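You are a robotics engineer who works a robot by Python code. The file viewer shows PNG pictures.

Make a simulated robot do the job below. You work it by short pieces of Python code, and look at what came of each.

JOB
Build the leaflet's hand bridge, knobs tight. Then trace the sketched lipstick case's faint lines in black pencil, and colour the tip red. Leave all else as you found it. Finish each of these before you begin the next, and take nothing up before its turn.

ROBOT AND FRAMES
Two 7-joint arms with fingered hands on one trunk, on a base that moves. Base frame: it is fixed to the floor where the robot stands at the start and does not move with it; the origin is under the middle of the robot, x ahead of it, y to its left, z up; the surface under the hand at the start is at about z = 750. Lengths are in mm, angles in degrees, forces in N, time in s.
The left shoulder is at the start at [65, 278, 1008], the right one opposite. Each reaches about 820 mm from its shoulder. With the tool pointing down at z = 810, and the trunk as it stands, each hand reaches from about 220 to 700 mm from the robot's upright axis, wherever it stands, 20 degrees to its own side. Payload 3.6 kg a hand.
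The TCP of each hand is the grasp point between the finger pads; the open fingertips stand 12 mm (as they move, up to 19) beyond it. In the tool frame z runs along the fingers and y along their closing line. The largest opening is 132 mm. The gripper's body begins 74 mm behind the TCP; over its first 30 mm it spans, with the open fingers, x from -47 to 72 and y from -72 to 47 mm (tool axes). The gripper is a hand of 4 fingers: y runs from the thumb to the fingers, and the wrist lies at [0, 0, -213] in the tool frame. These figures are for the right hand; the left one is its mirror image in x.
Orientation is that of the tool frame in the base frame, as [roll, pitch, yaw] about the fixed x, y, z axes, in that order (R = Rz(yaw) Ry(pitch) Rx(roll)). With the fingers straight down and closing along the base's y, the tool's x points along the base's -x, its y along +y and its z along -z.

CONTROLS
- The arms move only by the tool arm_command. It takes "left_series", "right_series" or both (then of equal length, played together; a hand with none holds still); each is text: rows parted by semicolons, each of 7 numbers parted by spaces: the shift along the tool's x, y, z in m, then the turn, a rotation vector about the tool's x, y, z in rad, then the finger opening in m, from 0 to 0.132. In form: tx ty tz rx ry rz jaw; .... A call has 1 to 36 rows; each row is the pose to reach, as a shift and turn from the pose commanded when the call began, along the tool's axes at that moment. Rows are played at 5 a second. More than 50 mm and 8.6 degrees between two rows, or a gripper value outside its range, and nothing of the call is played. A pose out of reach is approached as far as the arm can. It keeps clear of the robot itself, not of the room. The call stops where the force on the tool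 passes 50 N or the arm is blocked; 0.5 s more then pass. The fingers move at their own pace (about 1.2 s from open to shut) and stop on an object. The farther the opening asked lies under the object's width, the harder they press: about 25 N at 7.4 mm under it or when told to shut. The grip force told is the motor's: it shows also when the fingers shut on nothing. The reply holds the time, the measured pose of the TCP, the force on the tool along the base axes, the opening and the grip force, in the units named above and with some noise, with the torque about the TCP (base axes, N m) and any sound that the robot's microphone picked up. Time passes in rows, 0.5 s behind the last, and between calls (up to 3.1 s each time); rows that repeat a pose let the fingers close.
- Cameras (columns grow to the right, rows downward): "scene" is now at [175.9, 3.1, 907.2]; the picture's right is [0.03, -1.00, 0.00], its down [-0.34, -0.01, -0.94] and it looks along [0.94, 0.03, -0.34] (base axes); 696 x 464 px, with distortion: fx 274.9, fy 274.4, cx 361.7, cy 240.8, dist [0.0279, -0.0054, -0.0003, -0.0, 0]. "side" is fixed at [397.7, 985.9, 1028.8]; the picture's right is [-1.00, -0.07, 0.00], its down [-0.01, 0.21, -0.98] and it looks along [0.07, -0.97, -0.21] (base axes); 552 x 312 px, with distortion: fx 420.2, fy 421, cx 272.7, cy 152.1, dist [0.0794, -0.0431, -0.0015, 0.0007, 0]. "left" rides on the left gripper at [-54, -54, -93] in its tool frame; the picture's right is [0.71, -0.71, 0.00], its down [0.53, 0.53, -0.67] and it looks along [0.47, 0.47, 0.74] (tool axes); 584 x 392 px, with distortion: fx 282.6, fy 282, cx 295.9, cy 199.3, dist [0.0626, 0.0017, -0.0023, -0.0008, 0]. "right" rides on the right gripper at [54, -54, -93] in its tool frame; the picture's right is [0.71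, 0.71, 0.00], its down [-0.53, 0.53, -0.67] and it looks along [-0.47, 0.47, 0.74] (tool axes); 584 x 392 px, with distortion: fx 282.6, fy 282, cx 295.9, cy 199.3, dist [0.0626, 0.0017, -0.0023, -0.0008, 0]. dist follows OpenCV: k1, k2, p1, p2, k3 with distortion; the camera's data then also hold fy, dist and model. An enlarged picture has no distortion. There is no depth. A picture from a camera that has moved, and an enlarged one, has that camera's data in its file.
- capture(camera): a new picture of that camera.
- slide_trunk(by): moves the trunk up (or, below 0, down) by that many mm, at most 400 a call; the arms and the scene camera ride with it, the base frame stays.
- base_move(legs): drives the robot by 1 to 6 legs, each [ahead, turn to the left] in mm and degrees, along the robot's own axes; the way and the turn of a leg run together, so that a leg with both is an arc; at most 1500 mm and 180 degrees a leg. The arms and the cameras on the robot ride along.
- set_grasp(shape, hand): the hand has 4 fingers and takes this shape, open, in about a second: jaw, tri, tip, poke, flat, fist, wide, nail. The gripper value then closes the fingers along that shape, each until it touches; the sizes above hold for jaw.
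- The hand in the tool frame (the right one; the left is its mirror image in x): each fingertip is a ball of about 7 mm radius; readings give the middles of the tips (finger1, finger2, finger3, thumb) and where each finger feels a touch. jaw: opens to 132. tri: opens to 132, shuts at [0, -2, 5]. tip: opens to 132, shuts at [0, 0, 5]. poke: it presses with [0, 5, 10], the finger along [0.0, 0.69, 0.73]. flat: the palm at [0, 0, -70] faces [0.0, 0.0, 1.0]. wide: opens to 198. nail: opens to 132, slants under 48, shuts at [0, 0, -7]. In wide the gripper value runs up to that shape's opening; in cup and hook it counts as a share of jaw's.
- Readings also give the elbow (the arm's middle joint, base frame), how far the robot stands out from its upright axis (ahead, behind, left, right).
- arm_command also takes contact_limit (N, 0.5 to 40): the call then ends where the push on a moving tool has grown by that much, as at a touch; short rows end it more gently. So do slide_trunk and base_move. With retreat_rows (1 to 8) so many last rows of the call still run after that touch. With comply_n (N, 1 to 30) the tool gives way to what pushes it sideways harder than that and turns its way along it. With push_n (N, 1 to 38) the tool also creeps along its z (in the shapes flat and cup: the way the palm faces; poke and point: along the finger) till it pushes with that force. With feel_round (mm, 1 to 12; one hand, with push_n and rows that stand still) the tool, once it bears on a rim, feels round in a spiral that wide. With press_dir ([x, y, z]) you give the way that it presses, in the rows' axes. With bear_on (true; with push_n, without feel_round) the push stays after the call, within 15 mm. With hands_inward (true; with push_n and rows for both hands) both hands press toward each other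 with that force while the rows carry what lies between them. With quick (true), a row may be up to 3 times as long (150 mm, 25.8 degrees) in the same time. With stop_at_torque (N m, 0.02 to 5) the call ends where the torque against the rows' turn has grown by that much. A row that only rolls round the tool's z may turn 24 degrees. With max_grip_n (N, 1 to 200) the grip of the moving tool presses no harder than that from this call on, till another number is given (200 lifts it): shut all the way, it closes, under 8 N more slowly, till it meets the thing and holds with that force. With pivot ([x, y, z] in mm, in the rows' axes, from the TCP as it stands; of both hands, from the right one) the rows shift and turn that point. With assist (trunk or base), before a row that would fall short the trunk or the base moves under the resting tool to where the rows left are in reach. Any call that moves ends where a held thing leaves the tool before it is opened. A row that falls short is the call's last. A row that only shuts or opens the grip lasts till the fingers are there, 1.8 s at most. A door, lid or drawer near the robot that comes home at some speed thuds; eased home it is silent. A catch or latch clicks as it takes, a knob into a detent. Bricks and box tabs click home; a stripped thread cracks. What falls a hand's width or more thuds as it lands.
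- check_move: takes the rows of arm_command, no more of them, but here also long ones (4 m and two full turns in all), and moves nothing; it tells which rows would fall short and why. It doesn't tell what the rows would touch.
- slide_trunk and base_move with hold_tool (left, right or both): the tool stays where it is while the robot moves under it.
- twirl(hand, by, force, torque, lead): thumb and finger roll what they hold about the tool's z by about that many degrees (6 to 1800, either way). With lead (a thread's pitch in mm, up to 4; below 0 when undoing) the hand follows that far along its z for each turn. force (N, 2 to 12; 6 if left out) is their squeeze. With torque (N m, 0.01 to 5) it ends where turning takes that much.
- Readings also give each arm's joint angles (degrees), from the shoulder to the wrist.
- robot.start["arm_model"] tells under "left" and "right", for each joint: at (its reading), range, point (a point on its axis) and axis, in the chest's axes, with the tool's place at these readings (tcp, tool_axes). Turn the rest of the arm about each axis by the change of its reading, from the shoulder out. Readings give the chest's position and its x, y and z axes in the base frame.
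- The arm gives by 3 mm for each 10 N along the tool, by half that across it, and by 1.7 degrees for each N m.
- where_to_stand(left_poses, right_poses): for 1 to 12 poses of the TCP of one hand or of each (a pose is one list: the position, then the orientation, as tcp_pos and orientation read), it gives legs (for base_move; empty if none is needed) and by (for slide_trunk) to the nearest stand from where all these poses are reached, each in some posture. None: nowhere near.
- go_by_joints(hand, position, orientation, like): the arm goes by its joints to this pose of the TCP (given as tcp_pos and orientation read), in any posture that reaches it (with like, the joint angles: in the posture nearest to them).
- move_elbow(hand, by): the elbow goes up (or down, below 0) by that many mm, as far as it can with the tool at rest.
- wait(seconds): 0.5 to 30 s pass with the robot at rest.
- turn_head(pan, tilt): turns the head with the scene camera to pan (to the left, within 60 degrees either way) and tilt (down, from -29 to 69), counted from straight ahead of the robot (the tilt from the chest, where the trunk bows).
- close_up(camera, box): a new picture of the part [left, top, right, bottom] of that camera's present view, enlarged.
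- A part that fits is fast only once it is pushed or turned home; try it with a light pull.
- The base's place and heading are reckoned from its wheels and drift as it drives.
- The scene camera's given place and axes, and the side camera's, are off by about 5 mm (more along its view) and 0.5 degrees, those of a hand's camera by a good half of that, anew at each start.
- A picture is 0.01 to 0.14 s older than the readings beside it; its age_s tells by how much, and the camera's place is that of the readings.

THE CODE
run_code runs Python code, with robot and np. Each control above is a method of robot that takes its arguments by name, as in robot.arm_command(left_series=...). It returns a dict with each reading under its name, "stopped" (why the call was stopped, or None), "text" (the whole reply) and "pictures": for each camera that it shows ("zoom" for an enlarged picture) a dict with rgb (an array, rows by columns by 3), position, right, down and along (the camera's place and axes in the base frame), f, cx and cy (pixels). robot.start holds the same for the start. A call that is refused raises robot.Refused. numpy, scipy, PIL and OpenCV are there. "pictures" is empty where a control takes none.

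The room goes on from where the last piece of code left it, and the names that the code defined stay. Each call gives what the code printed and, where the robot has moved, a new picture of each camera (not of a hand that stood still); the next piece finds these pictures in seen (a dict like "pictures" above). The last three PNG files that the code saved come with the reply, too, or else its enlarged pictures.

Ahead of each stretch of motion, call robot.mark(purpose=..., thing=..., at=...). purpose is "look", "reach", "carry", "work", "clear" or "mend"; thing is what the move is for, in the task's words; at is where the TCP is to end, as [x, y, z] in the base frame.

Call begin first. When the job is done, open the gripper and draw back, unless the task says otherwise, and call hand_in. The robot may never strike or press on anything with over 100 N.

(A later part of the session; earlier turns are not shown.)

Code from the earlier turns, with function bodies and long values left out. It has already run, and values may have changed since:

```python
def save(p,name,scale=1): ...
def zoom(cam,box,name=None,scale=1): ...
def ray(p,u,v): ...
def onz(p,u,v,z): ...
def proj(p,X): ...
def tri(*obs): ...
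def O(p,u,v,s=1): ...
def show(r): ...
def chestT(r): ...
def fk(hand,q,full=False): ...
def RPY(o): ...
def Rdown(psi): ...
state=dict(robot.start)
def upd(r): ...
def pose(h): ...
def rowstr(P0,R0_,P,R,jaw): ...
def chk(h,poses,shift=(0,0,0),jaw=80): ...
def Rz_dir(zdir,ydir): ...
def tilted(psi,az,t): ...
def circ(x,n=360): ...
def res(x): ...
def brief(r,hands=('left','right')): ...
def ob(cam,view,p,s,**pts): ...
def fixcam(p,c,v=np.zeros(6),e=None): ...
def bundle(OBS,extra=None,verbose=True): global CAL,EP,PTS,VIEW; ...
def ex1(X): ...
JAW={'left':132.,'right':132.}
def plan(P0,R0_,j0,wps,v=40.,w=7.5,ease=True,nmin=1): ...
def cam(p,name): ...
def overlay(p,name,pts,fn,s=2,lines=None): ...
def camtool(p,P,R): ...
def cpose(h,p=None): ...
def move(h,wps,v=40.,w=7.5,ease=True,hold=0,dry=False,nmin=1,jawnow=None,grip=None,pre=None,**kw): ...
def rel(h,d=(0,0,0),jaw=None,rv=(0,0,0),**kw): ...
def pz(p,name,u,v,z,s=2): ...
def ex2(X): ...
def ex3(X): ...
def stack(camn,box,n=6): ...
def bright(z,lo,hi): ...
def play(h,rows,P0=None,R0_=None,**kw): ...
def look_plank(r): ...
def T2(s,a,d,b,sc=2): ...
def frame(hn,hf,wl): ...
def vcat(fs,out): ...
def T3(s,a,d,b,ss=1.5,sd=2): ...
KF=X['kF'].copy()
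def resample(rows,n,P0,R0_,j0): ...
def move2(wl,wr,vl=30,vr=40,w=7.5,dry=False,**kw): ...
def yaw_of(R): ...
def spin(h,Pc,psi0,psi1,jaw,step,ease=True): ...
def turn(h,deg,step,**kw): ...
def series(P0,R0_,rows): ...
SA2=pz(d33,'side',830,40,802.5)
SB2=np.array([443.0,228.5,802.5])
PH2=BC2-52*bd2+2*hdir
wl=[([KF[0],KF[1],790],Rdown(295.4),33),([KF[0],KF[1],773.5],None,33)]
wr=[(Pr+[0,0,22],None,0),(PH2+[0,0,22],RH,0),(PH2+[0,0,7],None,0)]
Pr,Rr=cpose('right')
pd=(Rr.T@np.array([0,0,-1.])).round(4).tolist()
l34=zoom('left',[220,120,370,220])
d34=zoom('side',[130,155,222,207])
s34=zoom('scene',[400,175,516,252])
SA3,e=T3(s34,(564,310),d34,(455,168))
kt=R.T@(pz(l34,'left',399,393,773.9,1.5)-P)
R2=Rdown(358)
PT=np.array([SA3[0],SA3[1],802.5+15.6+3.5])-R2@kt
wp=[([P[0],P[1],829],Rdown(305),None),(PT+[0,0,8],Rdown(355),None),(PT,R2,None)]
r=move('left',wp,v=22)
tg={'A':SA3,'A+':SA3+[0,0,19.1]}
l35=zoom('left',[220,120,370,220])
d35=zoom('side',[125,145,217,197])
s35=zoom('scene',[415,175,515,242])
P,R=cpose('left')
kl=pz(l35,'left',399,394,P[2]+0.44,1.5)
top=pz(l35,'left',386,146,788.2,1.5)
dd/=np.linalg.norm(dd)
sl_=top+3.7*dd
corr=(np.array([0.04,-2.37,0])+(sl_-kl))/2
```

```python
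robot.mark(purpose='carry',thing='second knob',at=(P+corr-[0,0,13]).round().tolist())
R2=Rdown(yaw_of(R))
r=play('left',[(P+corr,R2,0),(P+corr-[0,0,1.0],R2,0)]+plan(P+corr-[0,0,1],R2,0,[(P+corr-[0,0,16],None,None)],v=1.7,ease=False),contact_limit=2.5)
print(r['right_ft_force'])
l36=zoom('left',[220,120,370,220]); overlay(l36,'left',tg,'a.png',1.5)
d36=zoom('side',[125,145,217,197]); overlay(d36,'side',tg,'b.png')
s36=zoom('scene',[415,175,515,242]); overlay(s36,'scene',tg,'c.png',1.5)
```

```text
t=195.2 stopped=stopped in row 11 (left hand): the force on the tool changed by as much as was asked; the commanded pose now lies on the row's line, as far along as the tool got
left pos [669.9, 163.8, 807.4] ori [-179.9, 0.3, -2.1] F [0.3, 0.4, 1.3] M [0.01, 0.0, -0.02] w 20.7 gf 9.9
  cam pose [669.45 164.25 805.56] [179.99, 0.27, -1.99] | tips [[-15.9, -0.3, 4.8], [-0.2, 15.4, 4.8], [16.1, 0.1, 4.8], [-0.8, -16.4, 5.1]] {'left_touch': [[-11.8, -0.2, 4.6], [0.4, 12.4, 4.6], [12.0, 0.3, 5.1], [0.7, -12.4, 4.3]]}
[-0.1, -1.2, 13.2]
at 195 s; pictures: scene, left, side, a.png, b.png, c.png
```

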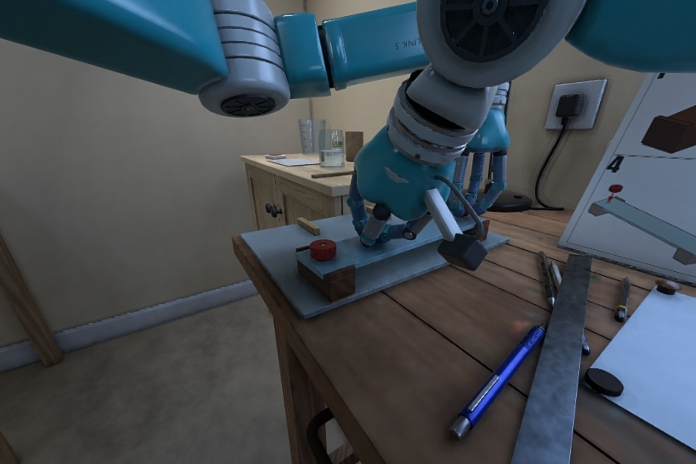

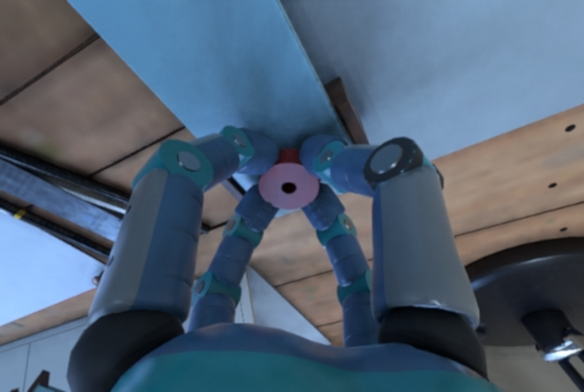

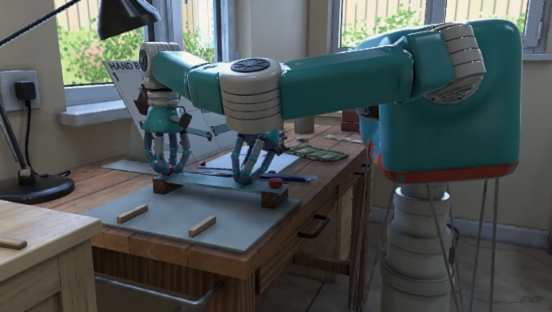

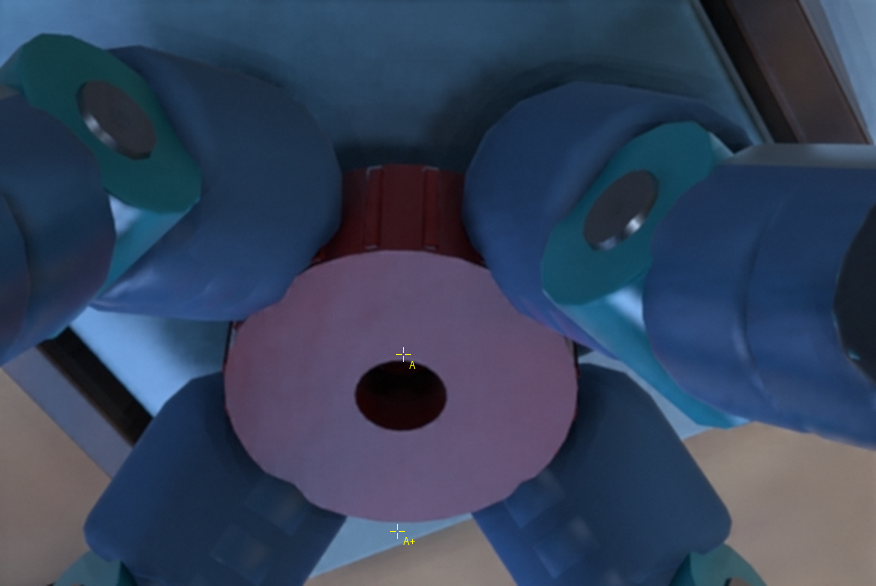

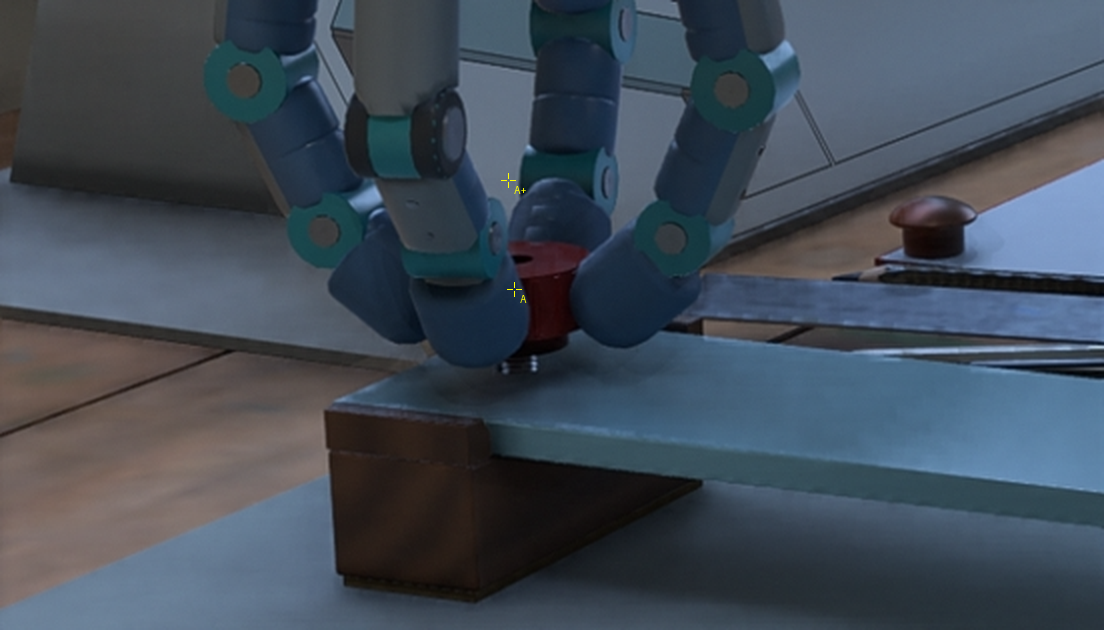

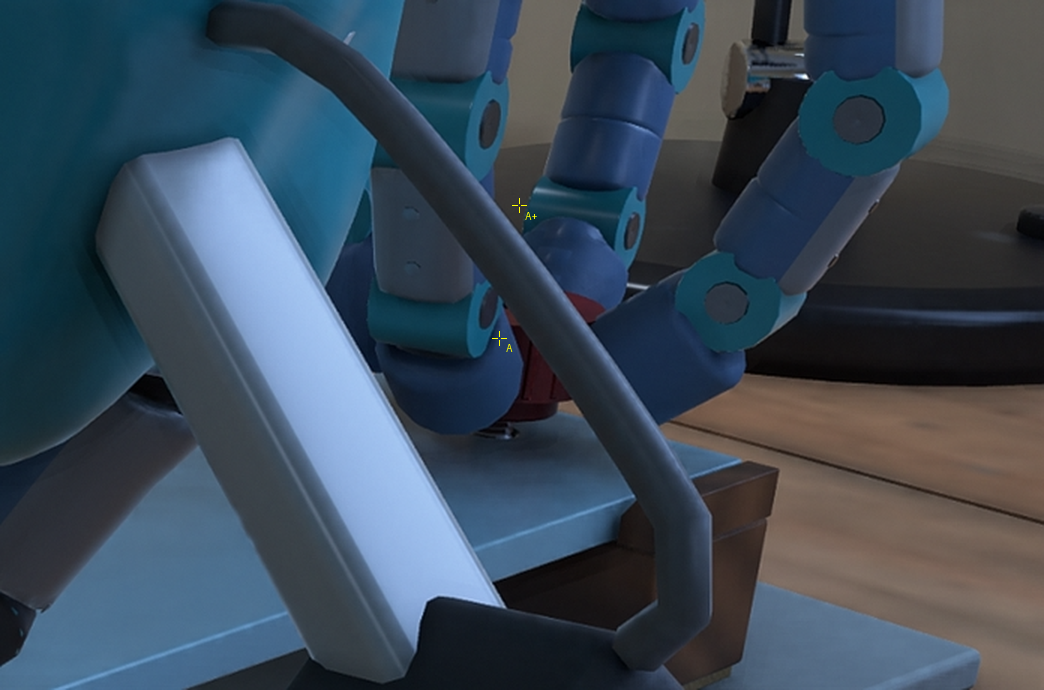

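```python
def zrows(deg,step,dz,jaw,d0=(0,0)):
    n=int(np.ceil(abs(deg)/step))+1; st=np.ones(n); st[0]=.5; st[-1]=.5; fr=np.cumsum(st)/st.sum()
    return ['%.5f %.5f %.5f 0 0 %.5f %.4f'%(d0[0]/1000*f,d0[1]/1000*f,dz/1000*f,np.radians(deg*f),jaw/1000) for f in fr]
def stroke(deg=290,pre=0.0,step=20,tq=0.2):
    y0=state['left_orientation'][2]
    r=upd(robot.arm_command(left_series='; '.join(zrows(deg,step,pre+deg/360,0)),stop_at_torque=tq)); brief(r); print('  j7',r['left_joint angles'][6],r.get('left_touch')); return r
def regrip(deg=290,g=10,d0=(0,0),dz=0):
    rows=['0 0 0 0 0 0 0.038']+zrows(-deg,23,dz,38,d0); rows.append(rows[-1].rsplit(' ',1)[0]+' 0.0')
    r=upd(robot.arm_command(left_series='; '.join(rows),max_grip_n=g)); brief(r,('left',)); print('  j7',r['left_joint angles'][6],r.get('left_touch')); return r
def knobtop():
    z=zoom('side',[140,160,190,188]); return z
robot.mark(purpose='work',thing='second knob',at=[669,163,803])
r=stroke(290,pre=0.5)
l37=zoom('left',[220,120,370,220],'a.png',1.2)
if r['stopped'] is None:
    r=regrip(290,dz=-0.3)
l38=zoom('left',[220,120,370,220],'b.png',1.2)
d38=zoom('side',[125,145,217,197]); overlay(d38,'side',tg,'c.png')
```

```text
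t=198.9 stopped=None
left pos [669.2, 162.2, 804.5] ori [-179.8, -0.2, 68.2] F [-1.3, 1.6, 2.1] M [0.0, 0.04, 0.03] w 20.7 gf 9.5
right pos [505.8, 213.3, 801.7] ori [151.0, 25.9, -171.6] F [0.5, -1.3, 12.5] M [0.02, -0.05, 0.02] w 0.0 gf 25.0
  j7 -149.6 [[-11.9, 0.1, 5.2], [-0.3, 12.3, 5.2], [12.0, 0.1, 5.4], [0.0, -12.0, 5.4]]
t=204.3 stopped=None
left pos [669.6, 162.0, 804.2] ori [179.9, 0.1, -2.0] F [0.8, 0.4, 0.2] M [0.0, -0.04, -0.06] w 20.8 gf 6.5
  j7 138.8 [[-12.8, 0.8, 4.9], [1.8, 12.9, 5.1], [11.8, -1.5, 4.7], [-0.6, -12.3, 5.2]]
at 204 s; pictures: scene, side, a.png, b.png, c.png
```

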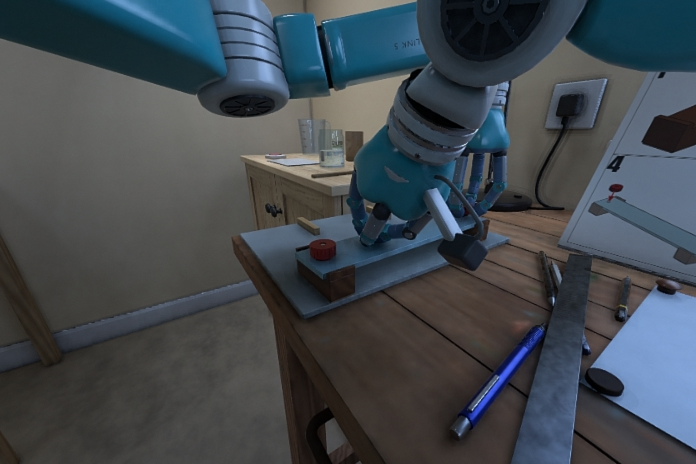

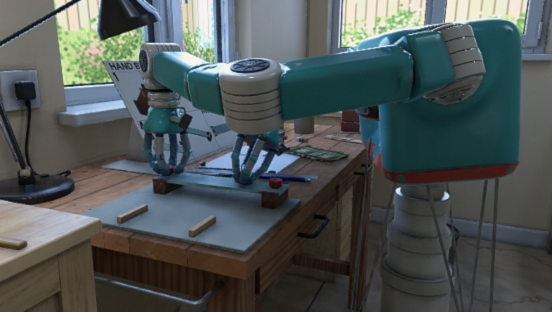

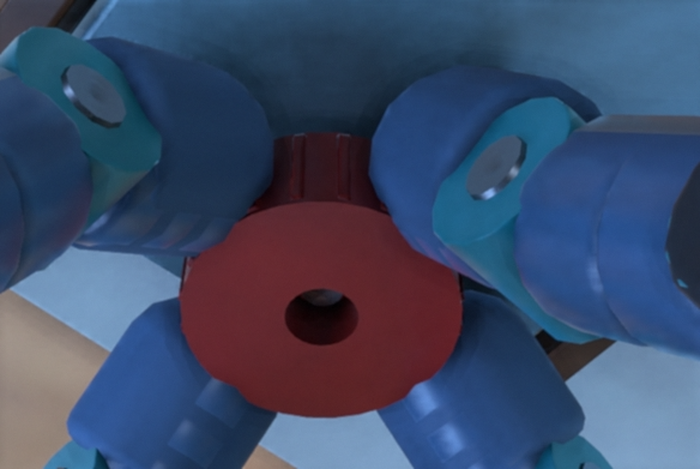

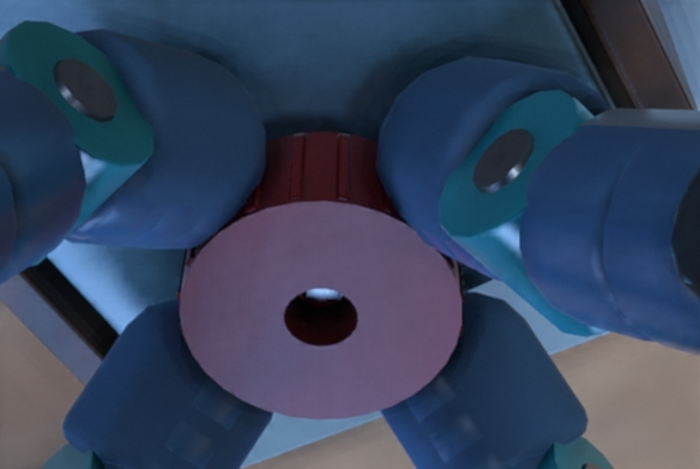

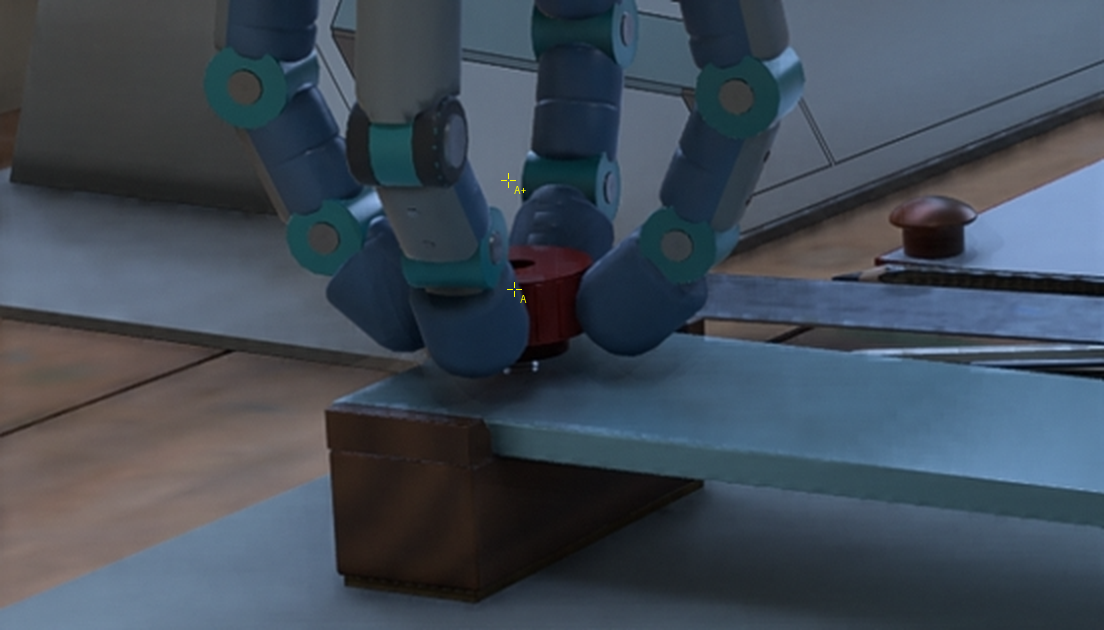

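```python
for i in range(5):
    r=stroke(290)
    if r['stopped'] is not None or abs(r['left_moment'][2])>0.15 or np.linalg.norm(r['left_ft_force'])>6: break
    r=regrip(290,dz=-0.3)
    if r['stopped'] is not None or any(t is None for t in r['left_touch']): break
l38=zoom('left',[220,120,370,220],'b.png',1.2)
d38=zoom('side',[125,145,217,197]); overlay(d38,'side',tg,'c.png')
print(cpose('left')[0])
```

```text
t=207.9 stopped=None
left pos [668.6, 164.5, 805.0] ori [-179.8, -0.1, 68.0] F [-0.8, 0.2, -0.2] M [-0.02, 0.03, 0.03] w 20.9 gf 7.0
right pos [505.6, 213.2, 801.7] ori [150.9, 25.8, -171.6] F [0.7, 1.0, 12.5] M [0.01, -0.04, 0.0] w 0.0 gf 25.2
  j7 -149.8 [[-12.5, 0.8, 4.5], [1.5, 11.6, 5.0], [12.0, -1.4, 5.0], [-0.6, -11.7, 4.6]]
t=213.2 stopped=None
left pos [668.9, 164.4, 803.3] ori [179.9, 0.3, -2.0] F [-0.8, 0.0, -0.9] M [0.03, 0.02, -0.03] w 18.6 gf 7.1
  j7 138.7 [[-12.4, -1.2, 5.6], [-1.6, 12.2, 5.5], [10.5, 0.5, 6.7], [1.0, -12.2, 5.9]]
t=216.9 stopped=None
left pos [669.0, 163.5, 803.6] ori [-179.7, 0.0, 68.1] F [-2.0, 0.8, -0.3] M [-0.01, 0.02, 0.03] w 18.3 gf 9.9
right pos [505.6, 213.2, 801.7] ori [150.9, 25.8, -171.6] F [0.1, 0.6, 13.2] M [0.02, -0.02, 0.0] w 0.0 gf 25.2
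  j7 -149.9 [[-13.1, -0.5, 5.6], [-0.6, 12.2, 5.0], [12.9, 1.3, 5.4], [0.7, -12.7, 6.0]]
t=222.4 stopped=None
left pos [669.5, 163.2, 803.9] ori [179.9, 0.1, -2.1] F [-0.1, 0.5, 0.0] M [0.01, -0.02, -0.03] w 19.4 gf 9.2
  j7 138.9 [[-12.4, 1.3, 5.1], [0.5, 12.4, 4.7], [10.8, -1.0, 5.1], [-1.2, -12.6, 5.7]]
t=226.0 stopped=None
left pos [668.9, 163.5, 803.4] ori [-179.9, -0.2, 68.0] F [0.0, 0.5, 0.4] M [0.02, 0.04, 0.02] w 18.7 gf 10.1
right pos [505.5, 213.1, 801.7] ori [150.9, 25.8, -171.6] F [-0.7, -0.2, 11.6] M [0.02, -0.06, 0.02] w 0.0 gf 25.0
  j7 -149.8 [[-12.0, 0.1, 5.0], [0.3, 11.5, 4.8], [11.4, 1.0, 5.9], [-0.1, -12.1, 4.5]]
t=231.7 stopped=None
left pos [668.6, 163.8, 801.8] ori [179.9, -0.1, -1.9] F [0.2, 0.7, 0.9] M [0.02, 0.01, 0.04] w 21.5 gf 9.4
  j7 139.3 [[-11.1, -1.2, 4.6], [-1.6, 12.7, 3.3], [12.7, 1.0, 4.8], [0.8, -12.3, 5.3]]
t=235.4 stopped=None
left pos [669.0, 164.0, 801.3] ori [-179.6, 0.0, 68.1] F [-2.1, -0.1, 0.4] M [0.03, 0.06, 0.06] w 20.5 gf 10.4
right pos [505.7, 213.5, 801.7] ori [151.0, 25.7, -171.6] F [-0.2, -1.2, 12.9] M [0.0, -0.02, 0.04] w 0.0 gf 25.0
  j7 -149.9 [[-11.4, -1.3, 4.6], [-1.3, 13.0, 3.9], [13.7, 0.8, 5.6], [0.4, -11.8, 5.1]]
t=241.0 stopped=None
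left pos [668.8, 163.6, 802.7] ori [-179.9, 0.1, -2.0] F [-0.1, 1.9, -0.4] M [-0.03, -0.03, -0.03] w 18.1 gf 9.8
  j7 139.3 [[-12.1, 0.5, 4.9], [-0.3, 10.9, 5.0], [11.2, -0.1, 6.1], [0.7, -13.3, 5.9]]
t=242.5 stopped=stopped in row 5 (left hand): the torque grew by the amount asked; the commanded pose is now the measured one
left pos [668.5, 163.6, 802.4] ori [-179.8, 0.3, -63.5] F [-1.6, 1.2, 0.9] M [0.04, 0.02, 0.06] w 18.1 gf 9.6
right pos [505.8, 213.5, 801.7] ori [151.1, 25.8, -171.7] F [-0.4, -1.2, 13.3] M [0.0, -0.03, -0.04] w 0.0 gf 24.9
  j7 78.3 [[-13.2, 0.1, 4.1], [0.2, 11.5, 5.0], [11.3, -0.2, 5.6], [-0.2, -12.2, 5.0]]
[669.54 162.8  801.86]
at 242 s; pictures: scene, left, side, b.png, c.png
```

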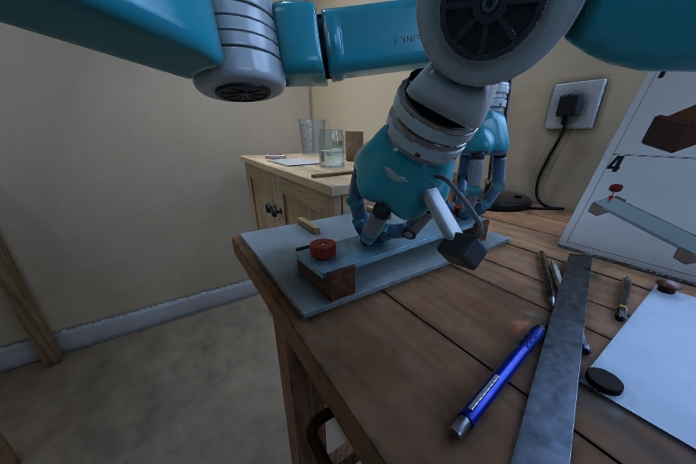

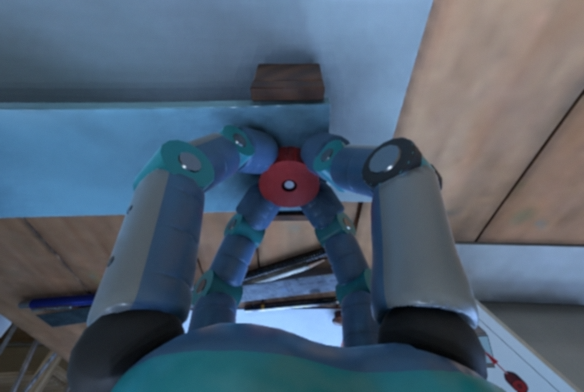

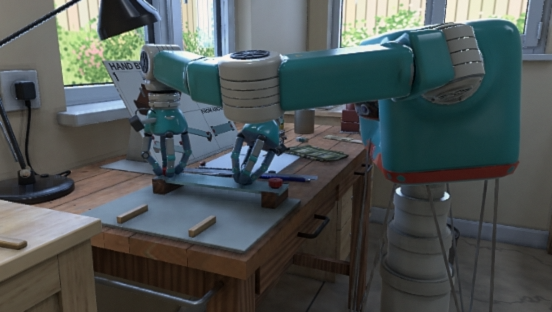

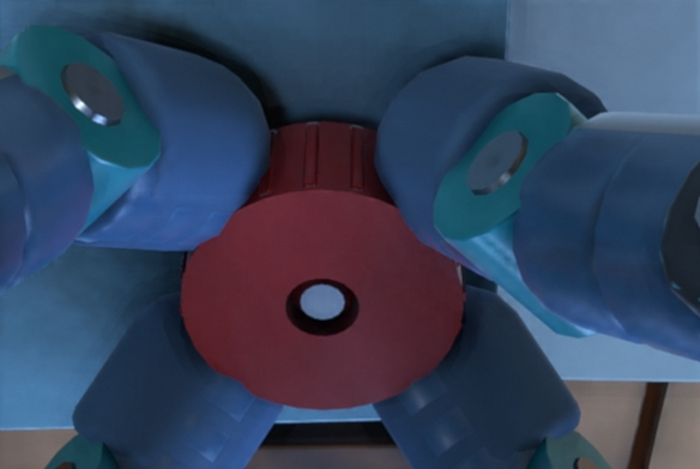

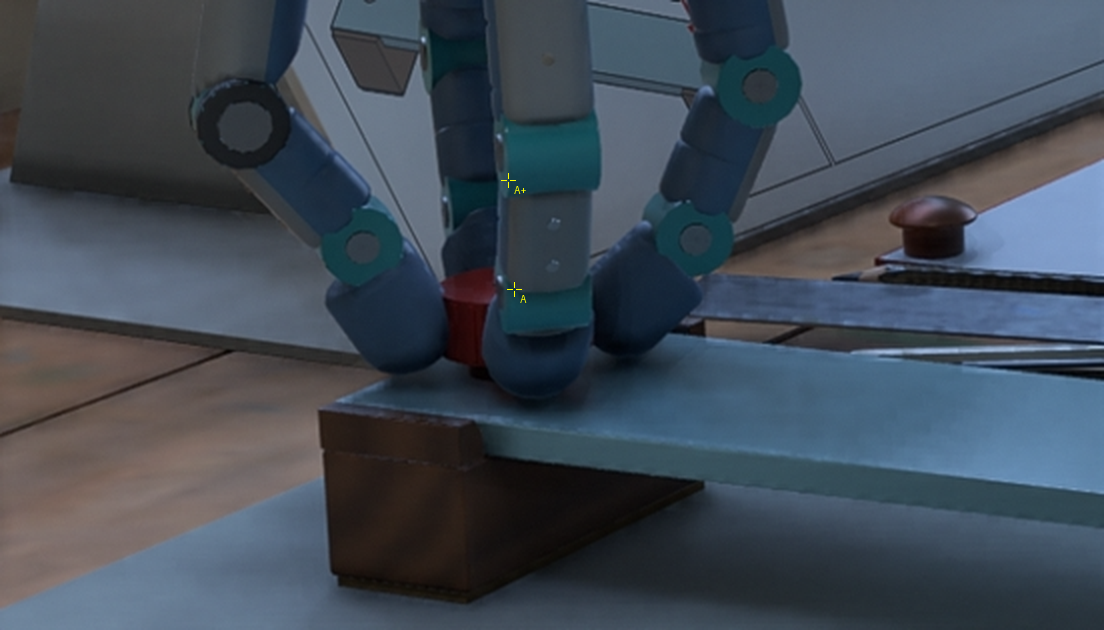

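```python
y0=state['left_orientation'][2]
s='; '.join(['0 0 0 0 0 0 0']*2+['0 0 0 0 0 %.5f 0'%np.radians(2.5*(i+1)) for i in range(34)])
r=upd(robot.arm_command(left_series=s,max_grip_n=20,stop_at_torque=0.6)); brief(r); print((y0-state['left_orientation'][2])%360, r.get('left_touch'))
print([l for l in r['text'].split('\n') if 'sound' in l or 'hear' in l or 'crack' in l])
l39=zoom('left',[220,120,370,220],'b.png',1.2)
d39=zoom('side',[125,145,217,197]); overlay(d39,'side',tg,'c.png')
```

```text
t=249.5 stopped=stopped in row 23 (left hand): the torque grew by the amount asked; the commanded pose is now the measured one
left pos [669.4, 162.3, 801.3] ori [-180.0, 0.3, -111.8] F [-2.4, 0.4, 1.3] M [-0.03, -0.01, 0.49] w 18.3 gf 20.2
right pos [505.9, 213.5, 801.7] ori [151.1, 25.8, -171.8] F [-0.3, -1.5, 12.5] M [0.02, 0.01, 0.01] w 0.0 gf 25.5
48.3 [[-12.8, -1.6, 5.3], [-0.8, 11.7, 4.2], [11.0, 1.5, 6.0], [1.5, -12.2, 4.5]]
[]
at 250 s; pictures: scene, left, side, b.png, c.png
```

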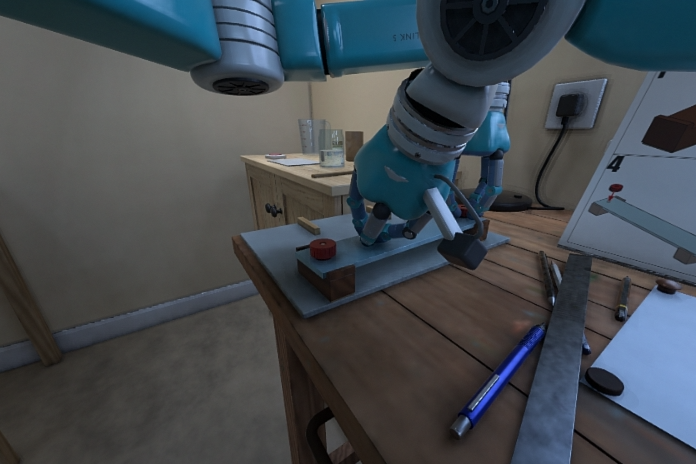

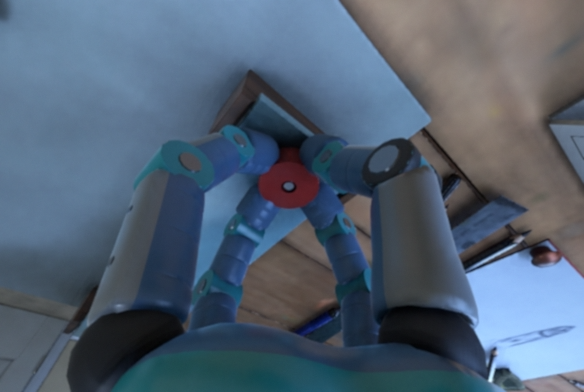

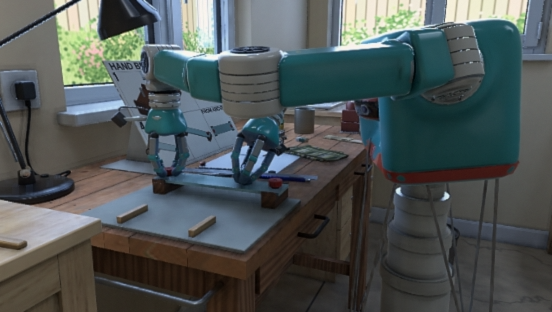

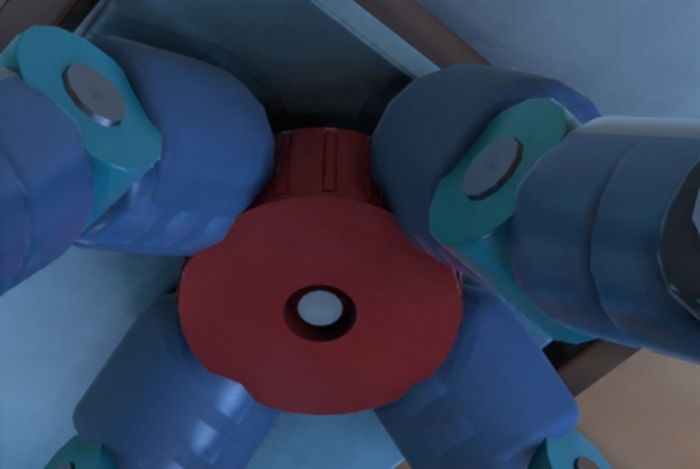

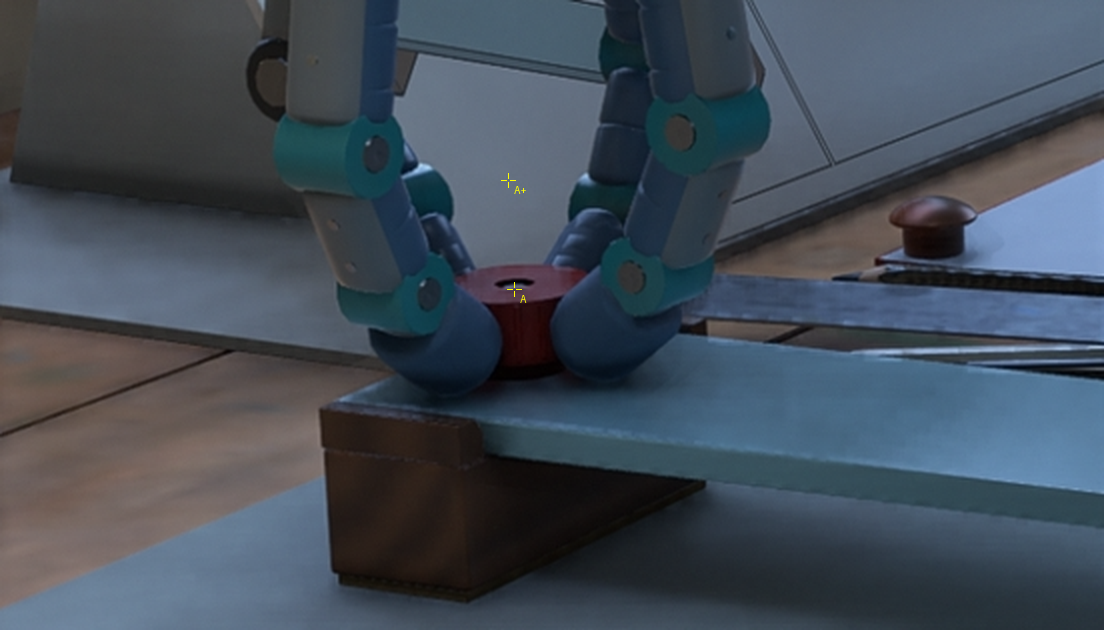

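```python
robot.mark(purpose='clear',thing='hand bridge',at=[540,340,880])
JAW['left']=0
r=move('left',[],grip=46)
P,R=cpose('left'); Pr,Rr=cpose('right')
wl=[(P+[-3,4,27],None,48),([640,225,835],None,50),([540,350,880],Rdown(235),60)]
wr=[(Pr+[-4,-8,35],None,0),([490,60,865],tilted(188,60,18),20),([468,-196,850],Rdown(179),40)]
move2(wl,wr,vl=30,vr=42,dry=True)
robot.mark(purpose='reach',thing='black pencil',at=[475,-190,768])
r=move2(wl,wr,vl=30,vr=42)
b1=zoom('scene',[275,175,505,328],'a.png',2)
b2=zoom('side',[130,155,310,257],'b.png',2)
robot.mark(purpose='look',thing='sketch of the lipstick',at=[468,-196,850])
r=upd(robot.turn_head(pan=-38,tilt=24))
```

```text
t=250.9 stopped=None
left pos [668.6, 162.5, 801.1] ori [-180.0, 0.2, -112.4] F [-0.3, -0.2, 0.0] M [-0.02, -0.01, -0.02] w 44.9 gf 0.0
  cam pose [668.46 161.88 800.92] [179.93, 0.26, -112.41] | tips [[-29.9, 0.1, 6.0], [-0.1, 29.4, 4.7], [29.5, -0.5, 6.6], [0.4, -30.4, 4.5]] {}
13 every row is in reach
left fingertips at the last pose, as now bent (base frame): [[558.0, 376.0, 874.0], [517.0, 369.0, 875.0], [524.0, 328.0, 874.0], [566.0, 334.0, 875.0]]
right fingertips at the last pose, as now bent (base frame): [[465.0, -196.0, 843.0], [469.0, -190.0, 842.0], [474.0, -196.0, 843.0], [469.0, -201.0, 844.0]]
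t=254.1 stopped=None
left pos [541.7, 352.0, 878.7] ori [-179.9, 0.0, -125.1] F [-0.8, 0.8, 0.3] M [0.0, 0.02, -0.01] w 57.8 gf 0.1
right pos [466.8, -195.3, 849.3] ori [-179.3, -0.6, 178.8] F [-0.4, -0.3, 0.2] M [-0.01, 0.01, -0.01] w 40.4 gf 0.1
  left cam pose [541.38 351.32 879.61] [-179.97, -0.03, -125.1] | tips [[-36.3, -0.8, 5.9], [0.7, 36.5, 6.3], [37.1, -0.1, 6.0], [0.3, -36.2, 5.4]] None
  right cam pose [ 466.7  -195.16  847.18] [-179.6, -0.48, 178.71] | tips [[27.8, 0.2, 4.7], [-0.2, 26.6, 5.4], [-26.9, 0.7, 5.1], [-0.5, -26.7, 5.1]] None
at 256 s; pictures: scene, right, left, side, a.png, b.png
```

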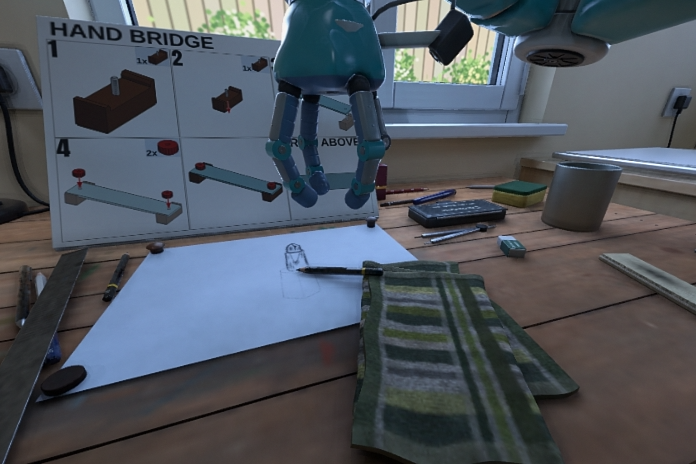

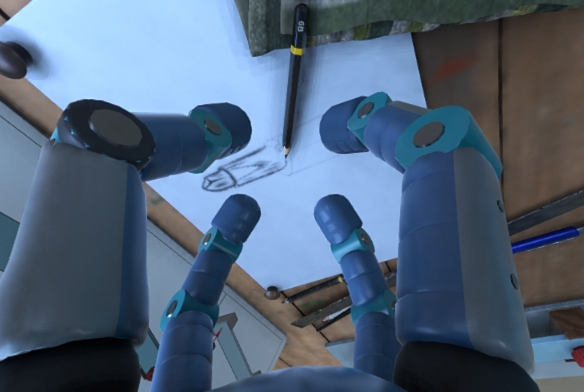

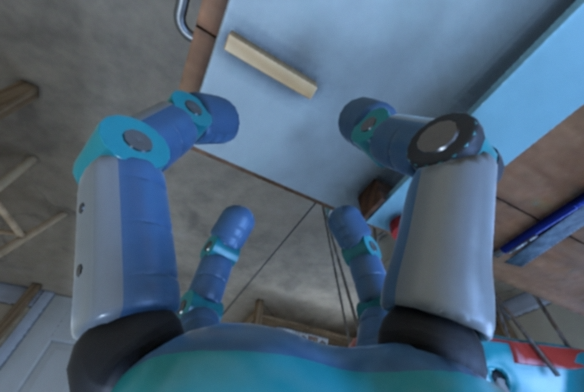

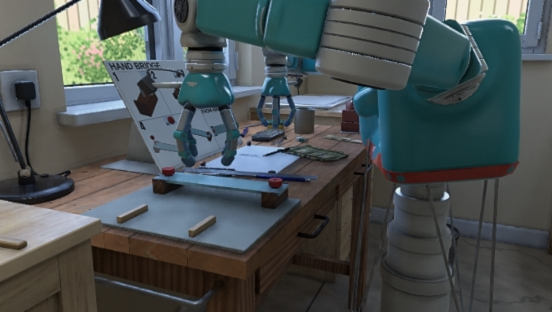

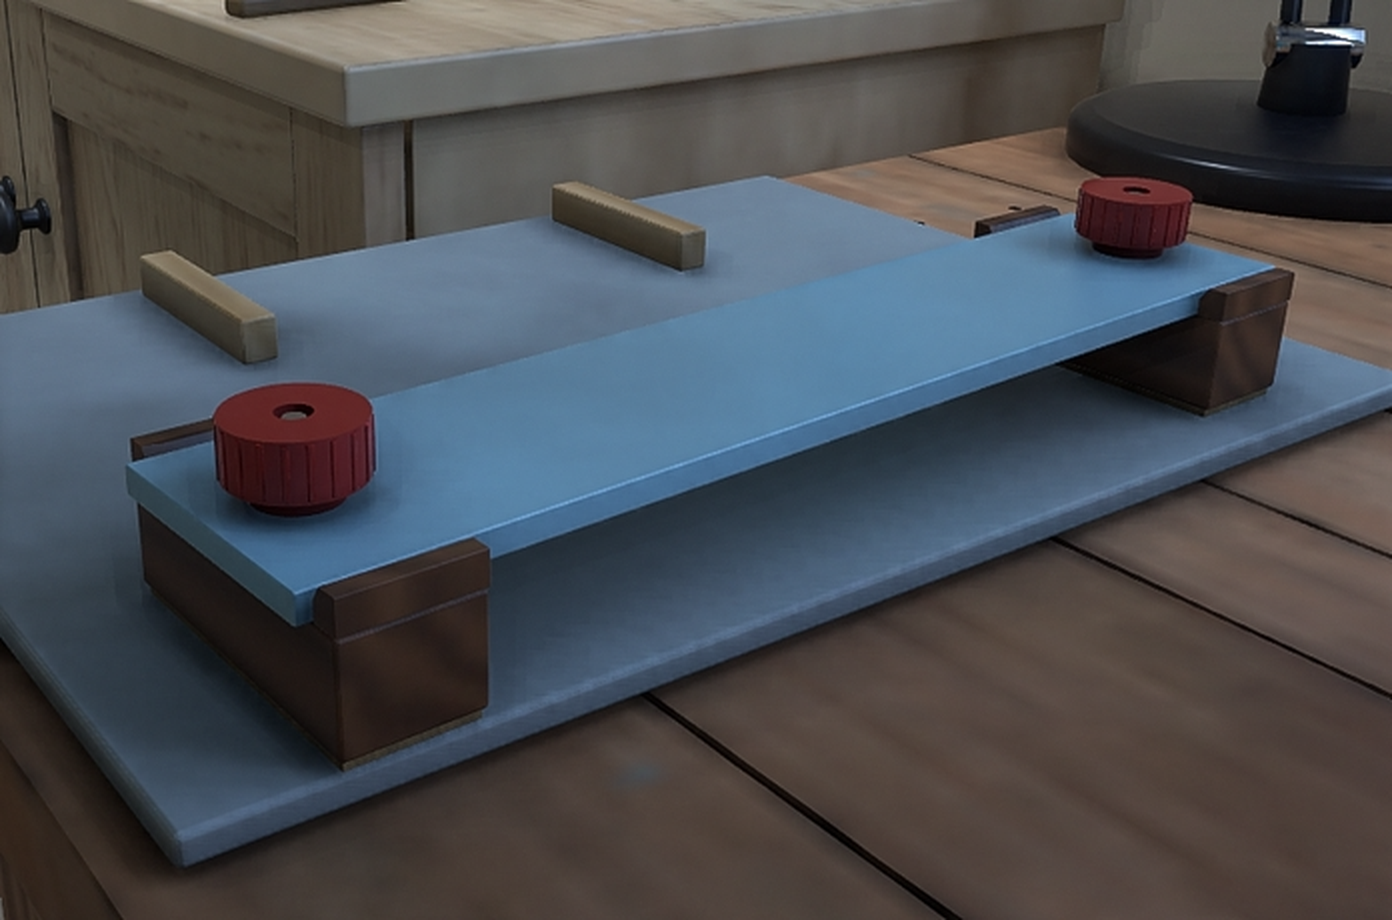

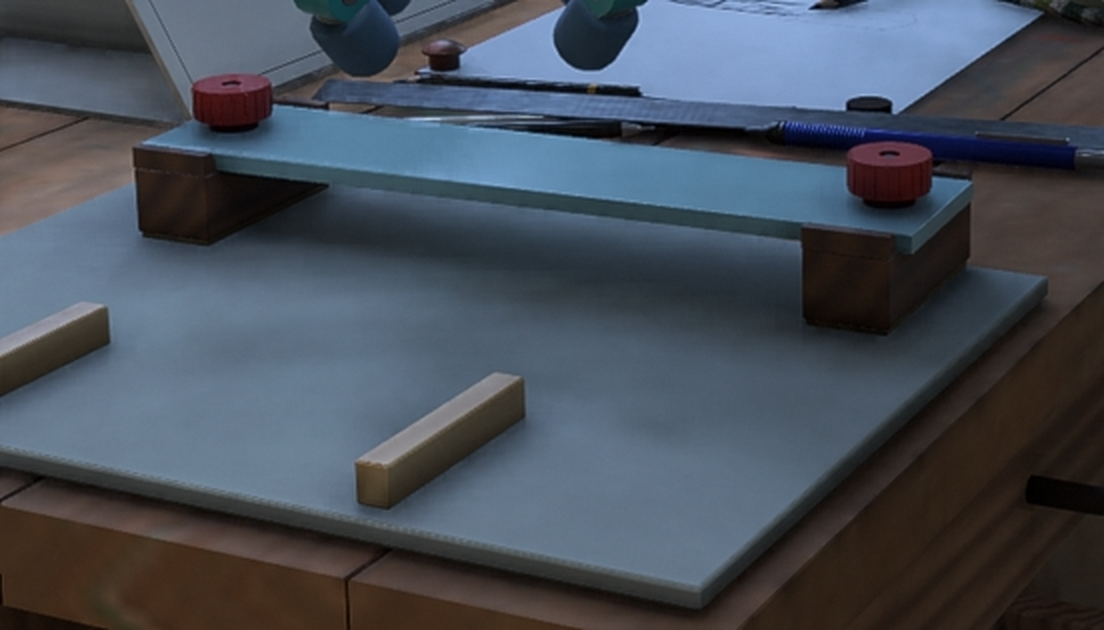

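```python
r40=stack('right',[185,95,355,209],4); save(r40,'a.png',2)
s40=stack('scene',[270,232,390,312],4); save(s40,'b.png',2)
d40=stack('side',[225,132,317,184],4); r41=stack('right',[215,0,385,114],2)
save(d40,'c1.png',2); save(r41,'c2.png',2); vcat(['c1.png','c2.png'],'c.png')
```

```text
at 256 s; pictures: a.png, b.png, c.png
```

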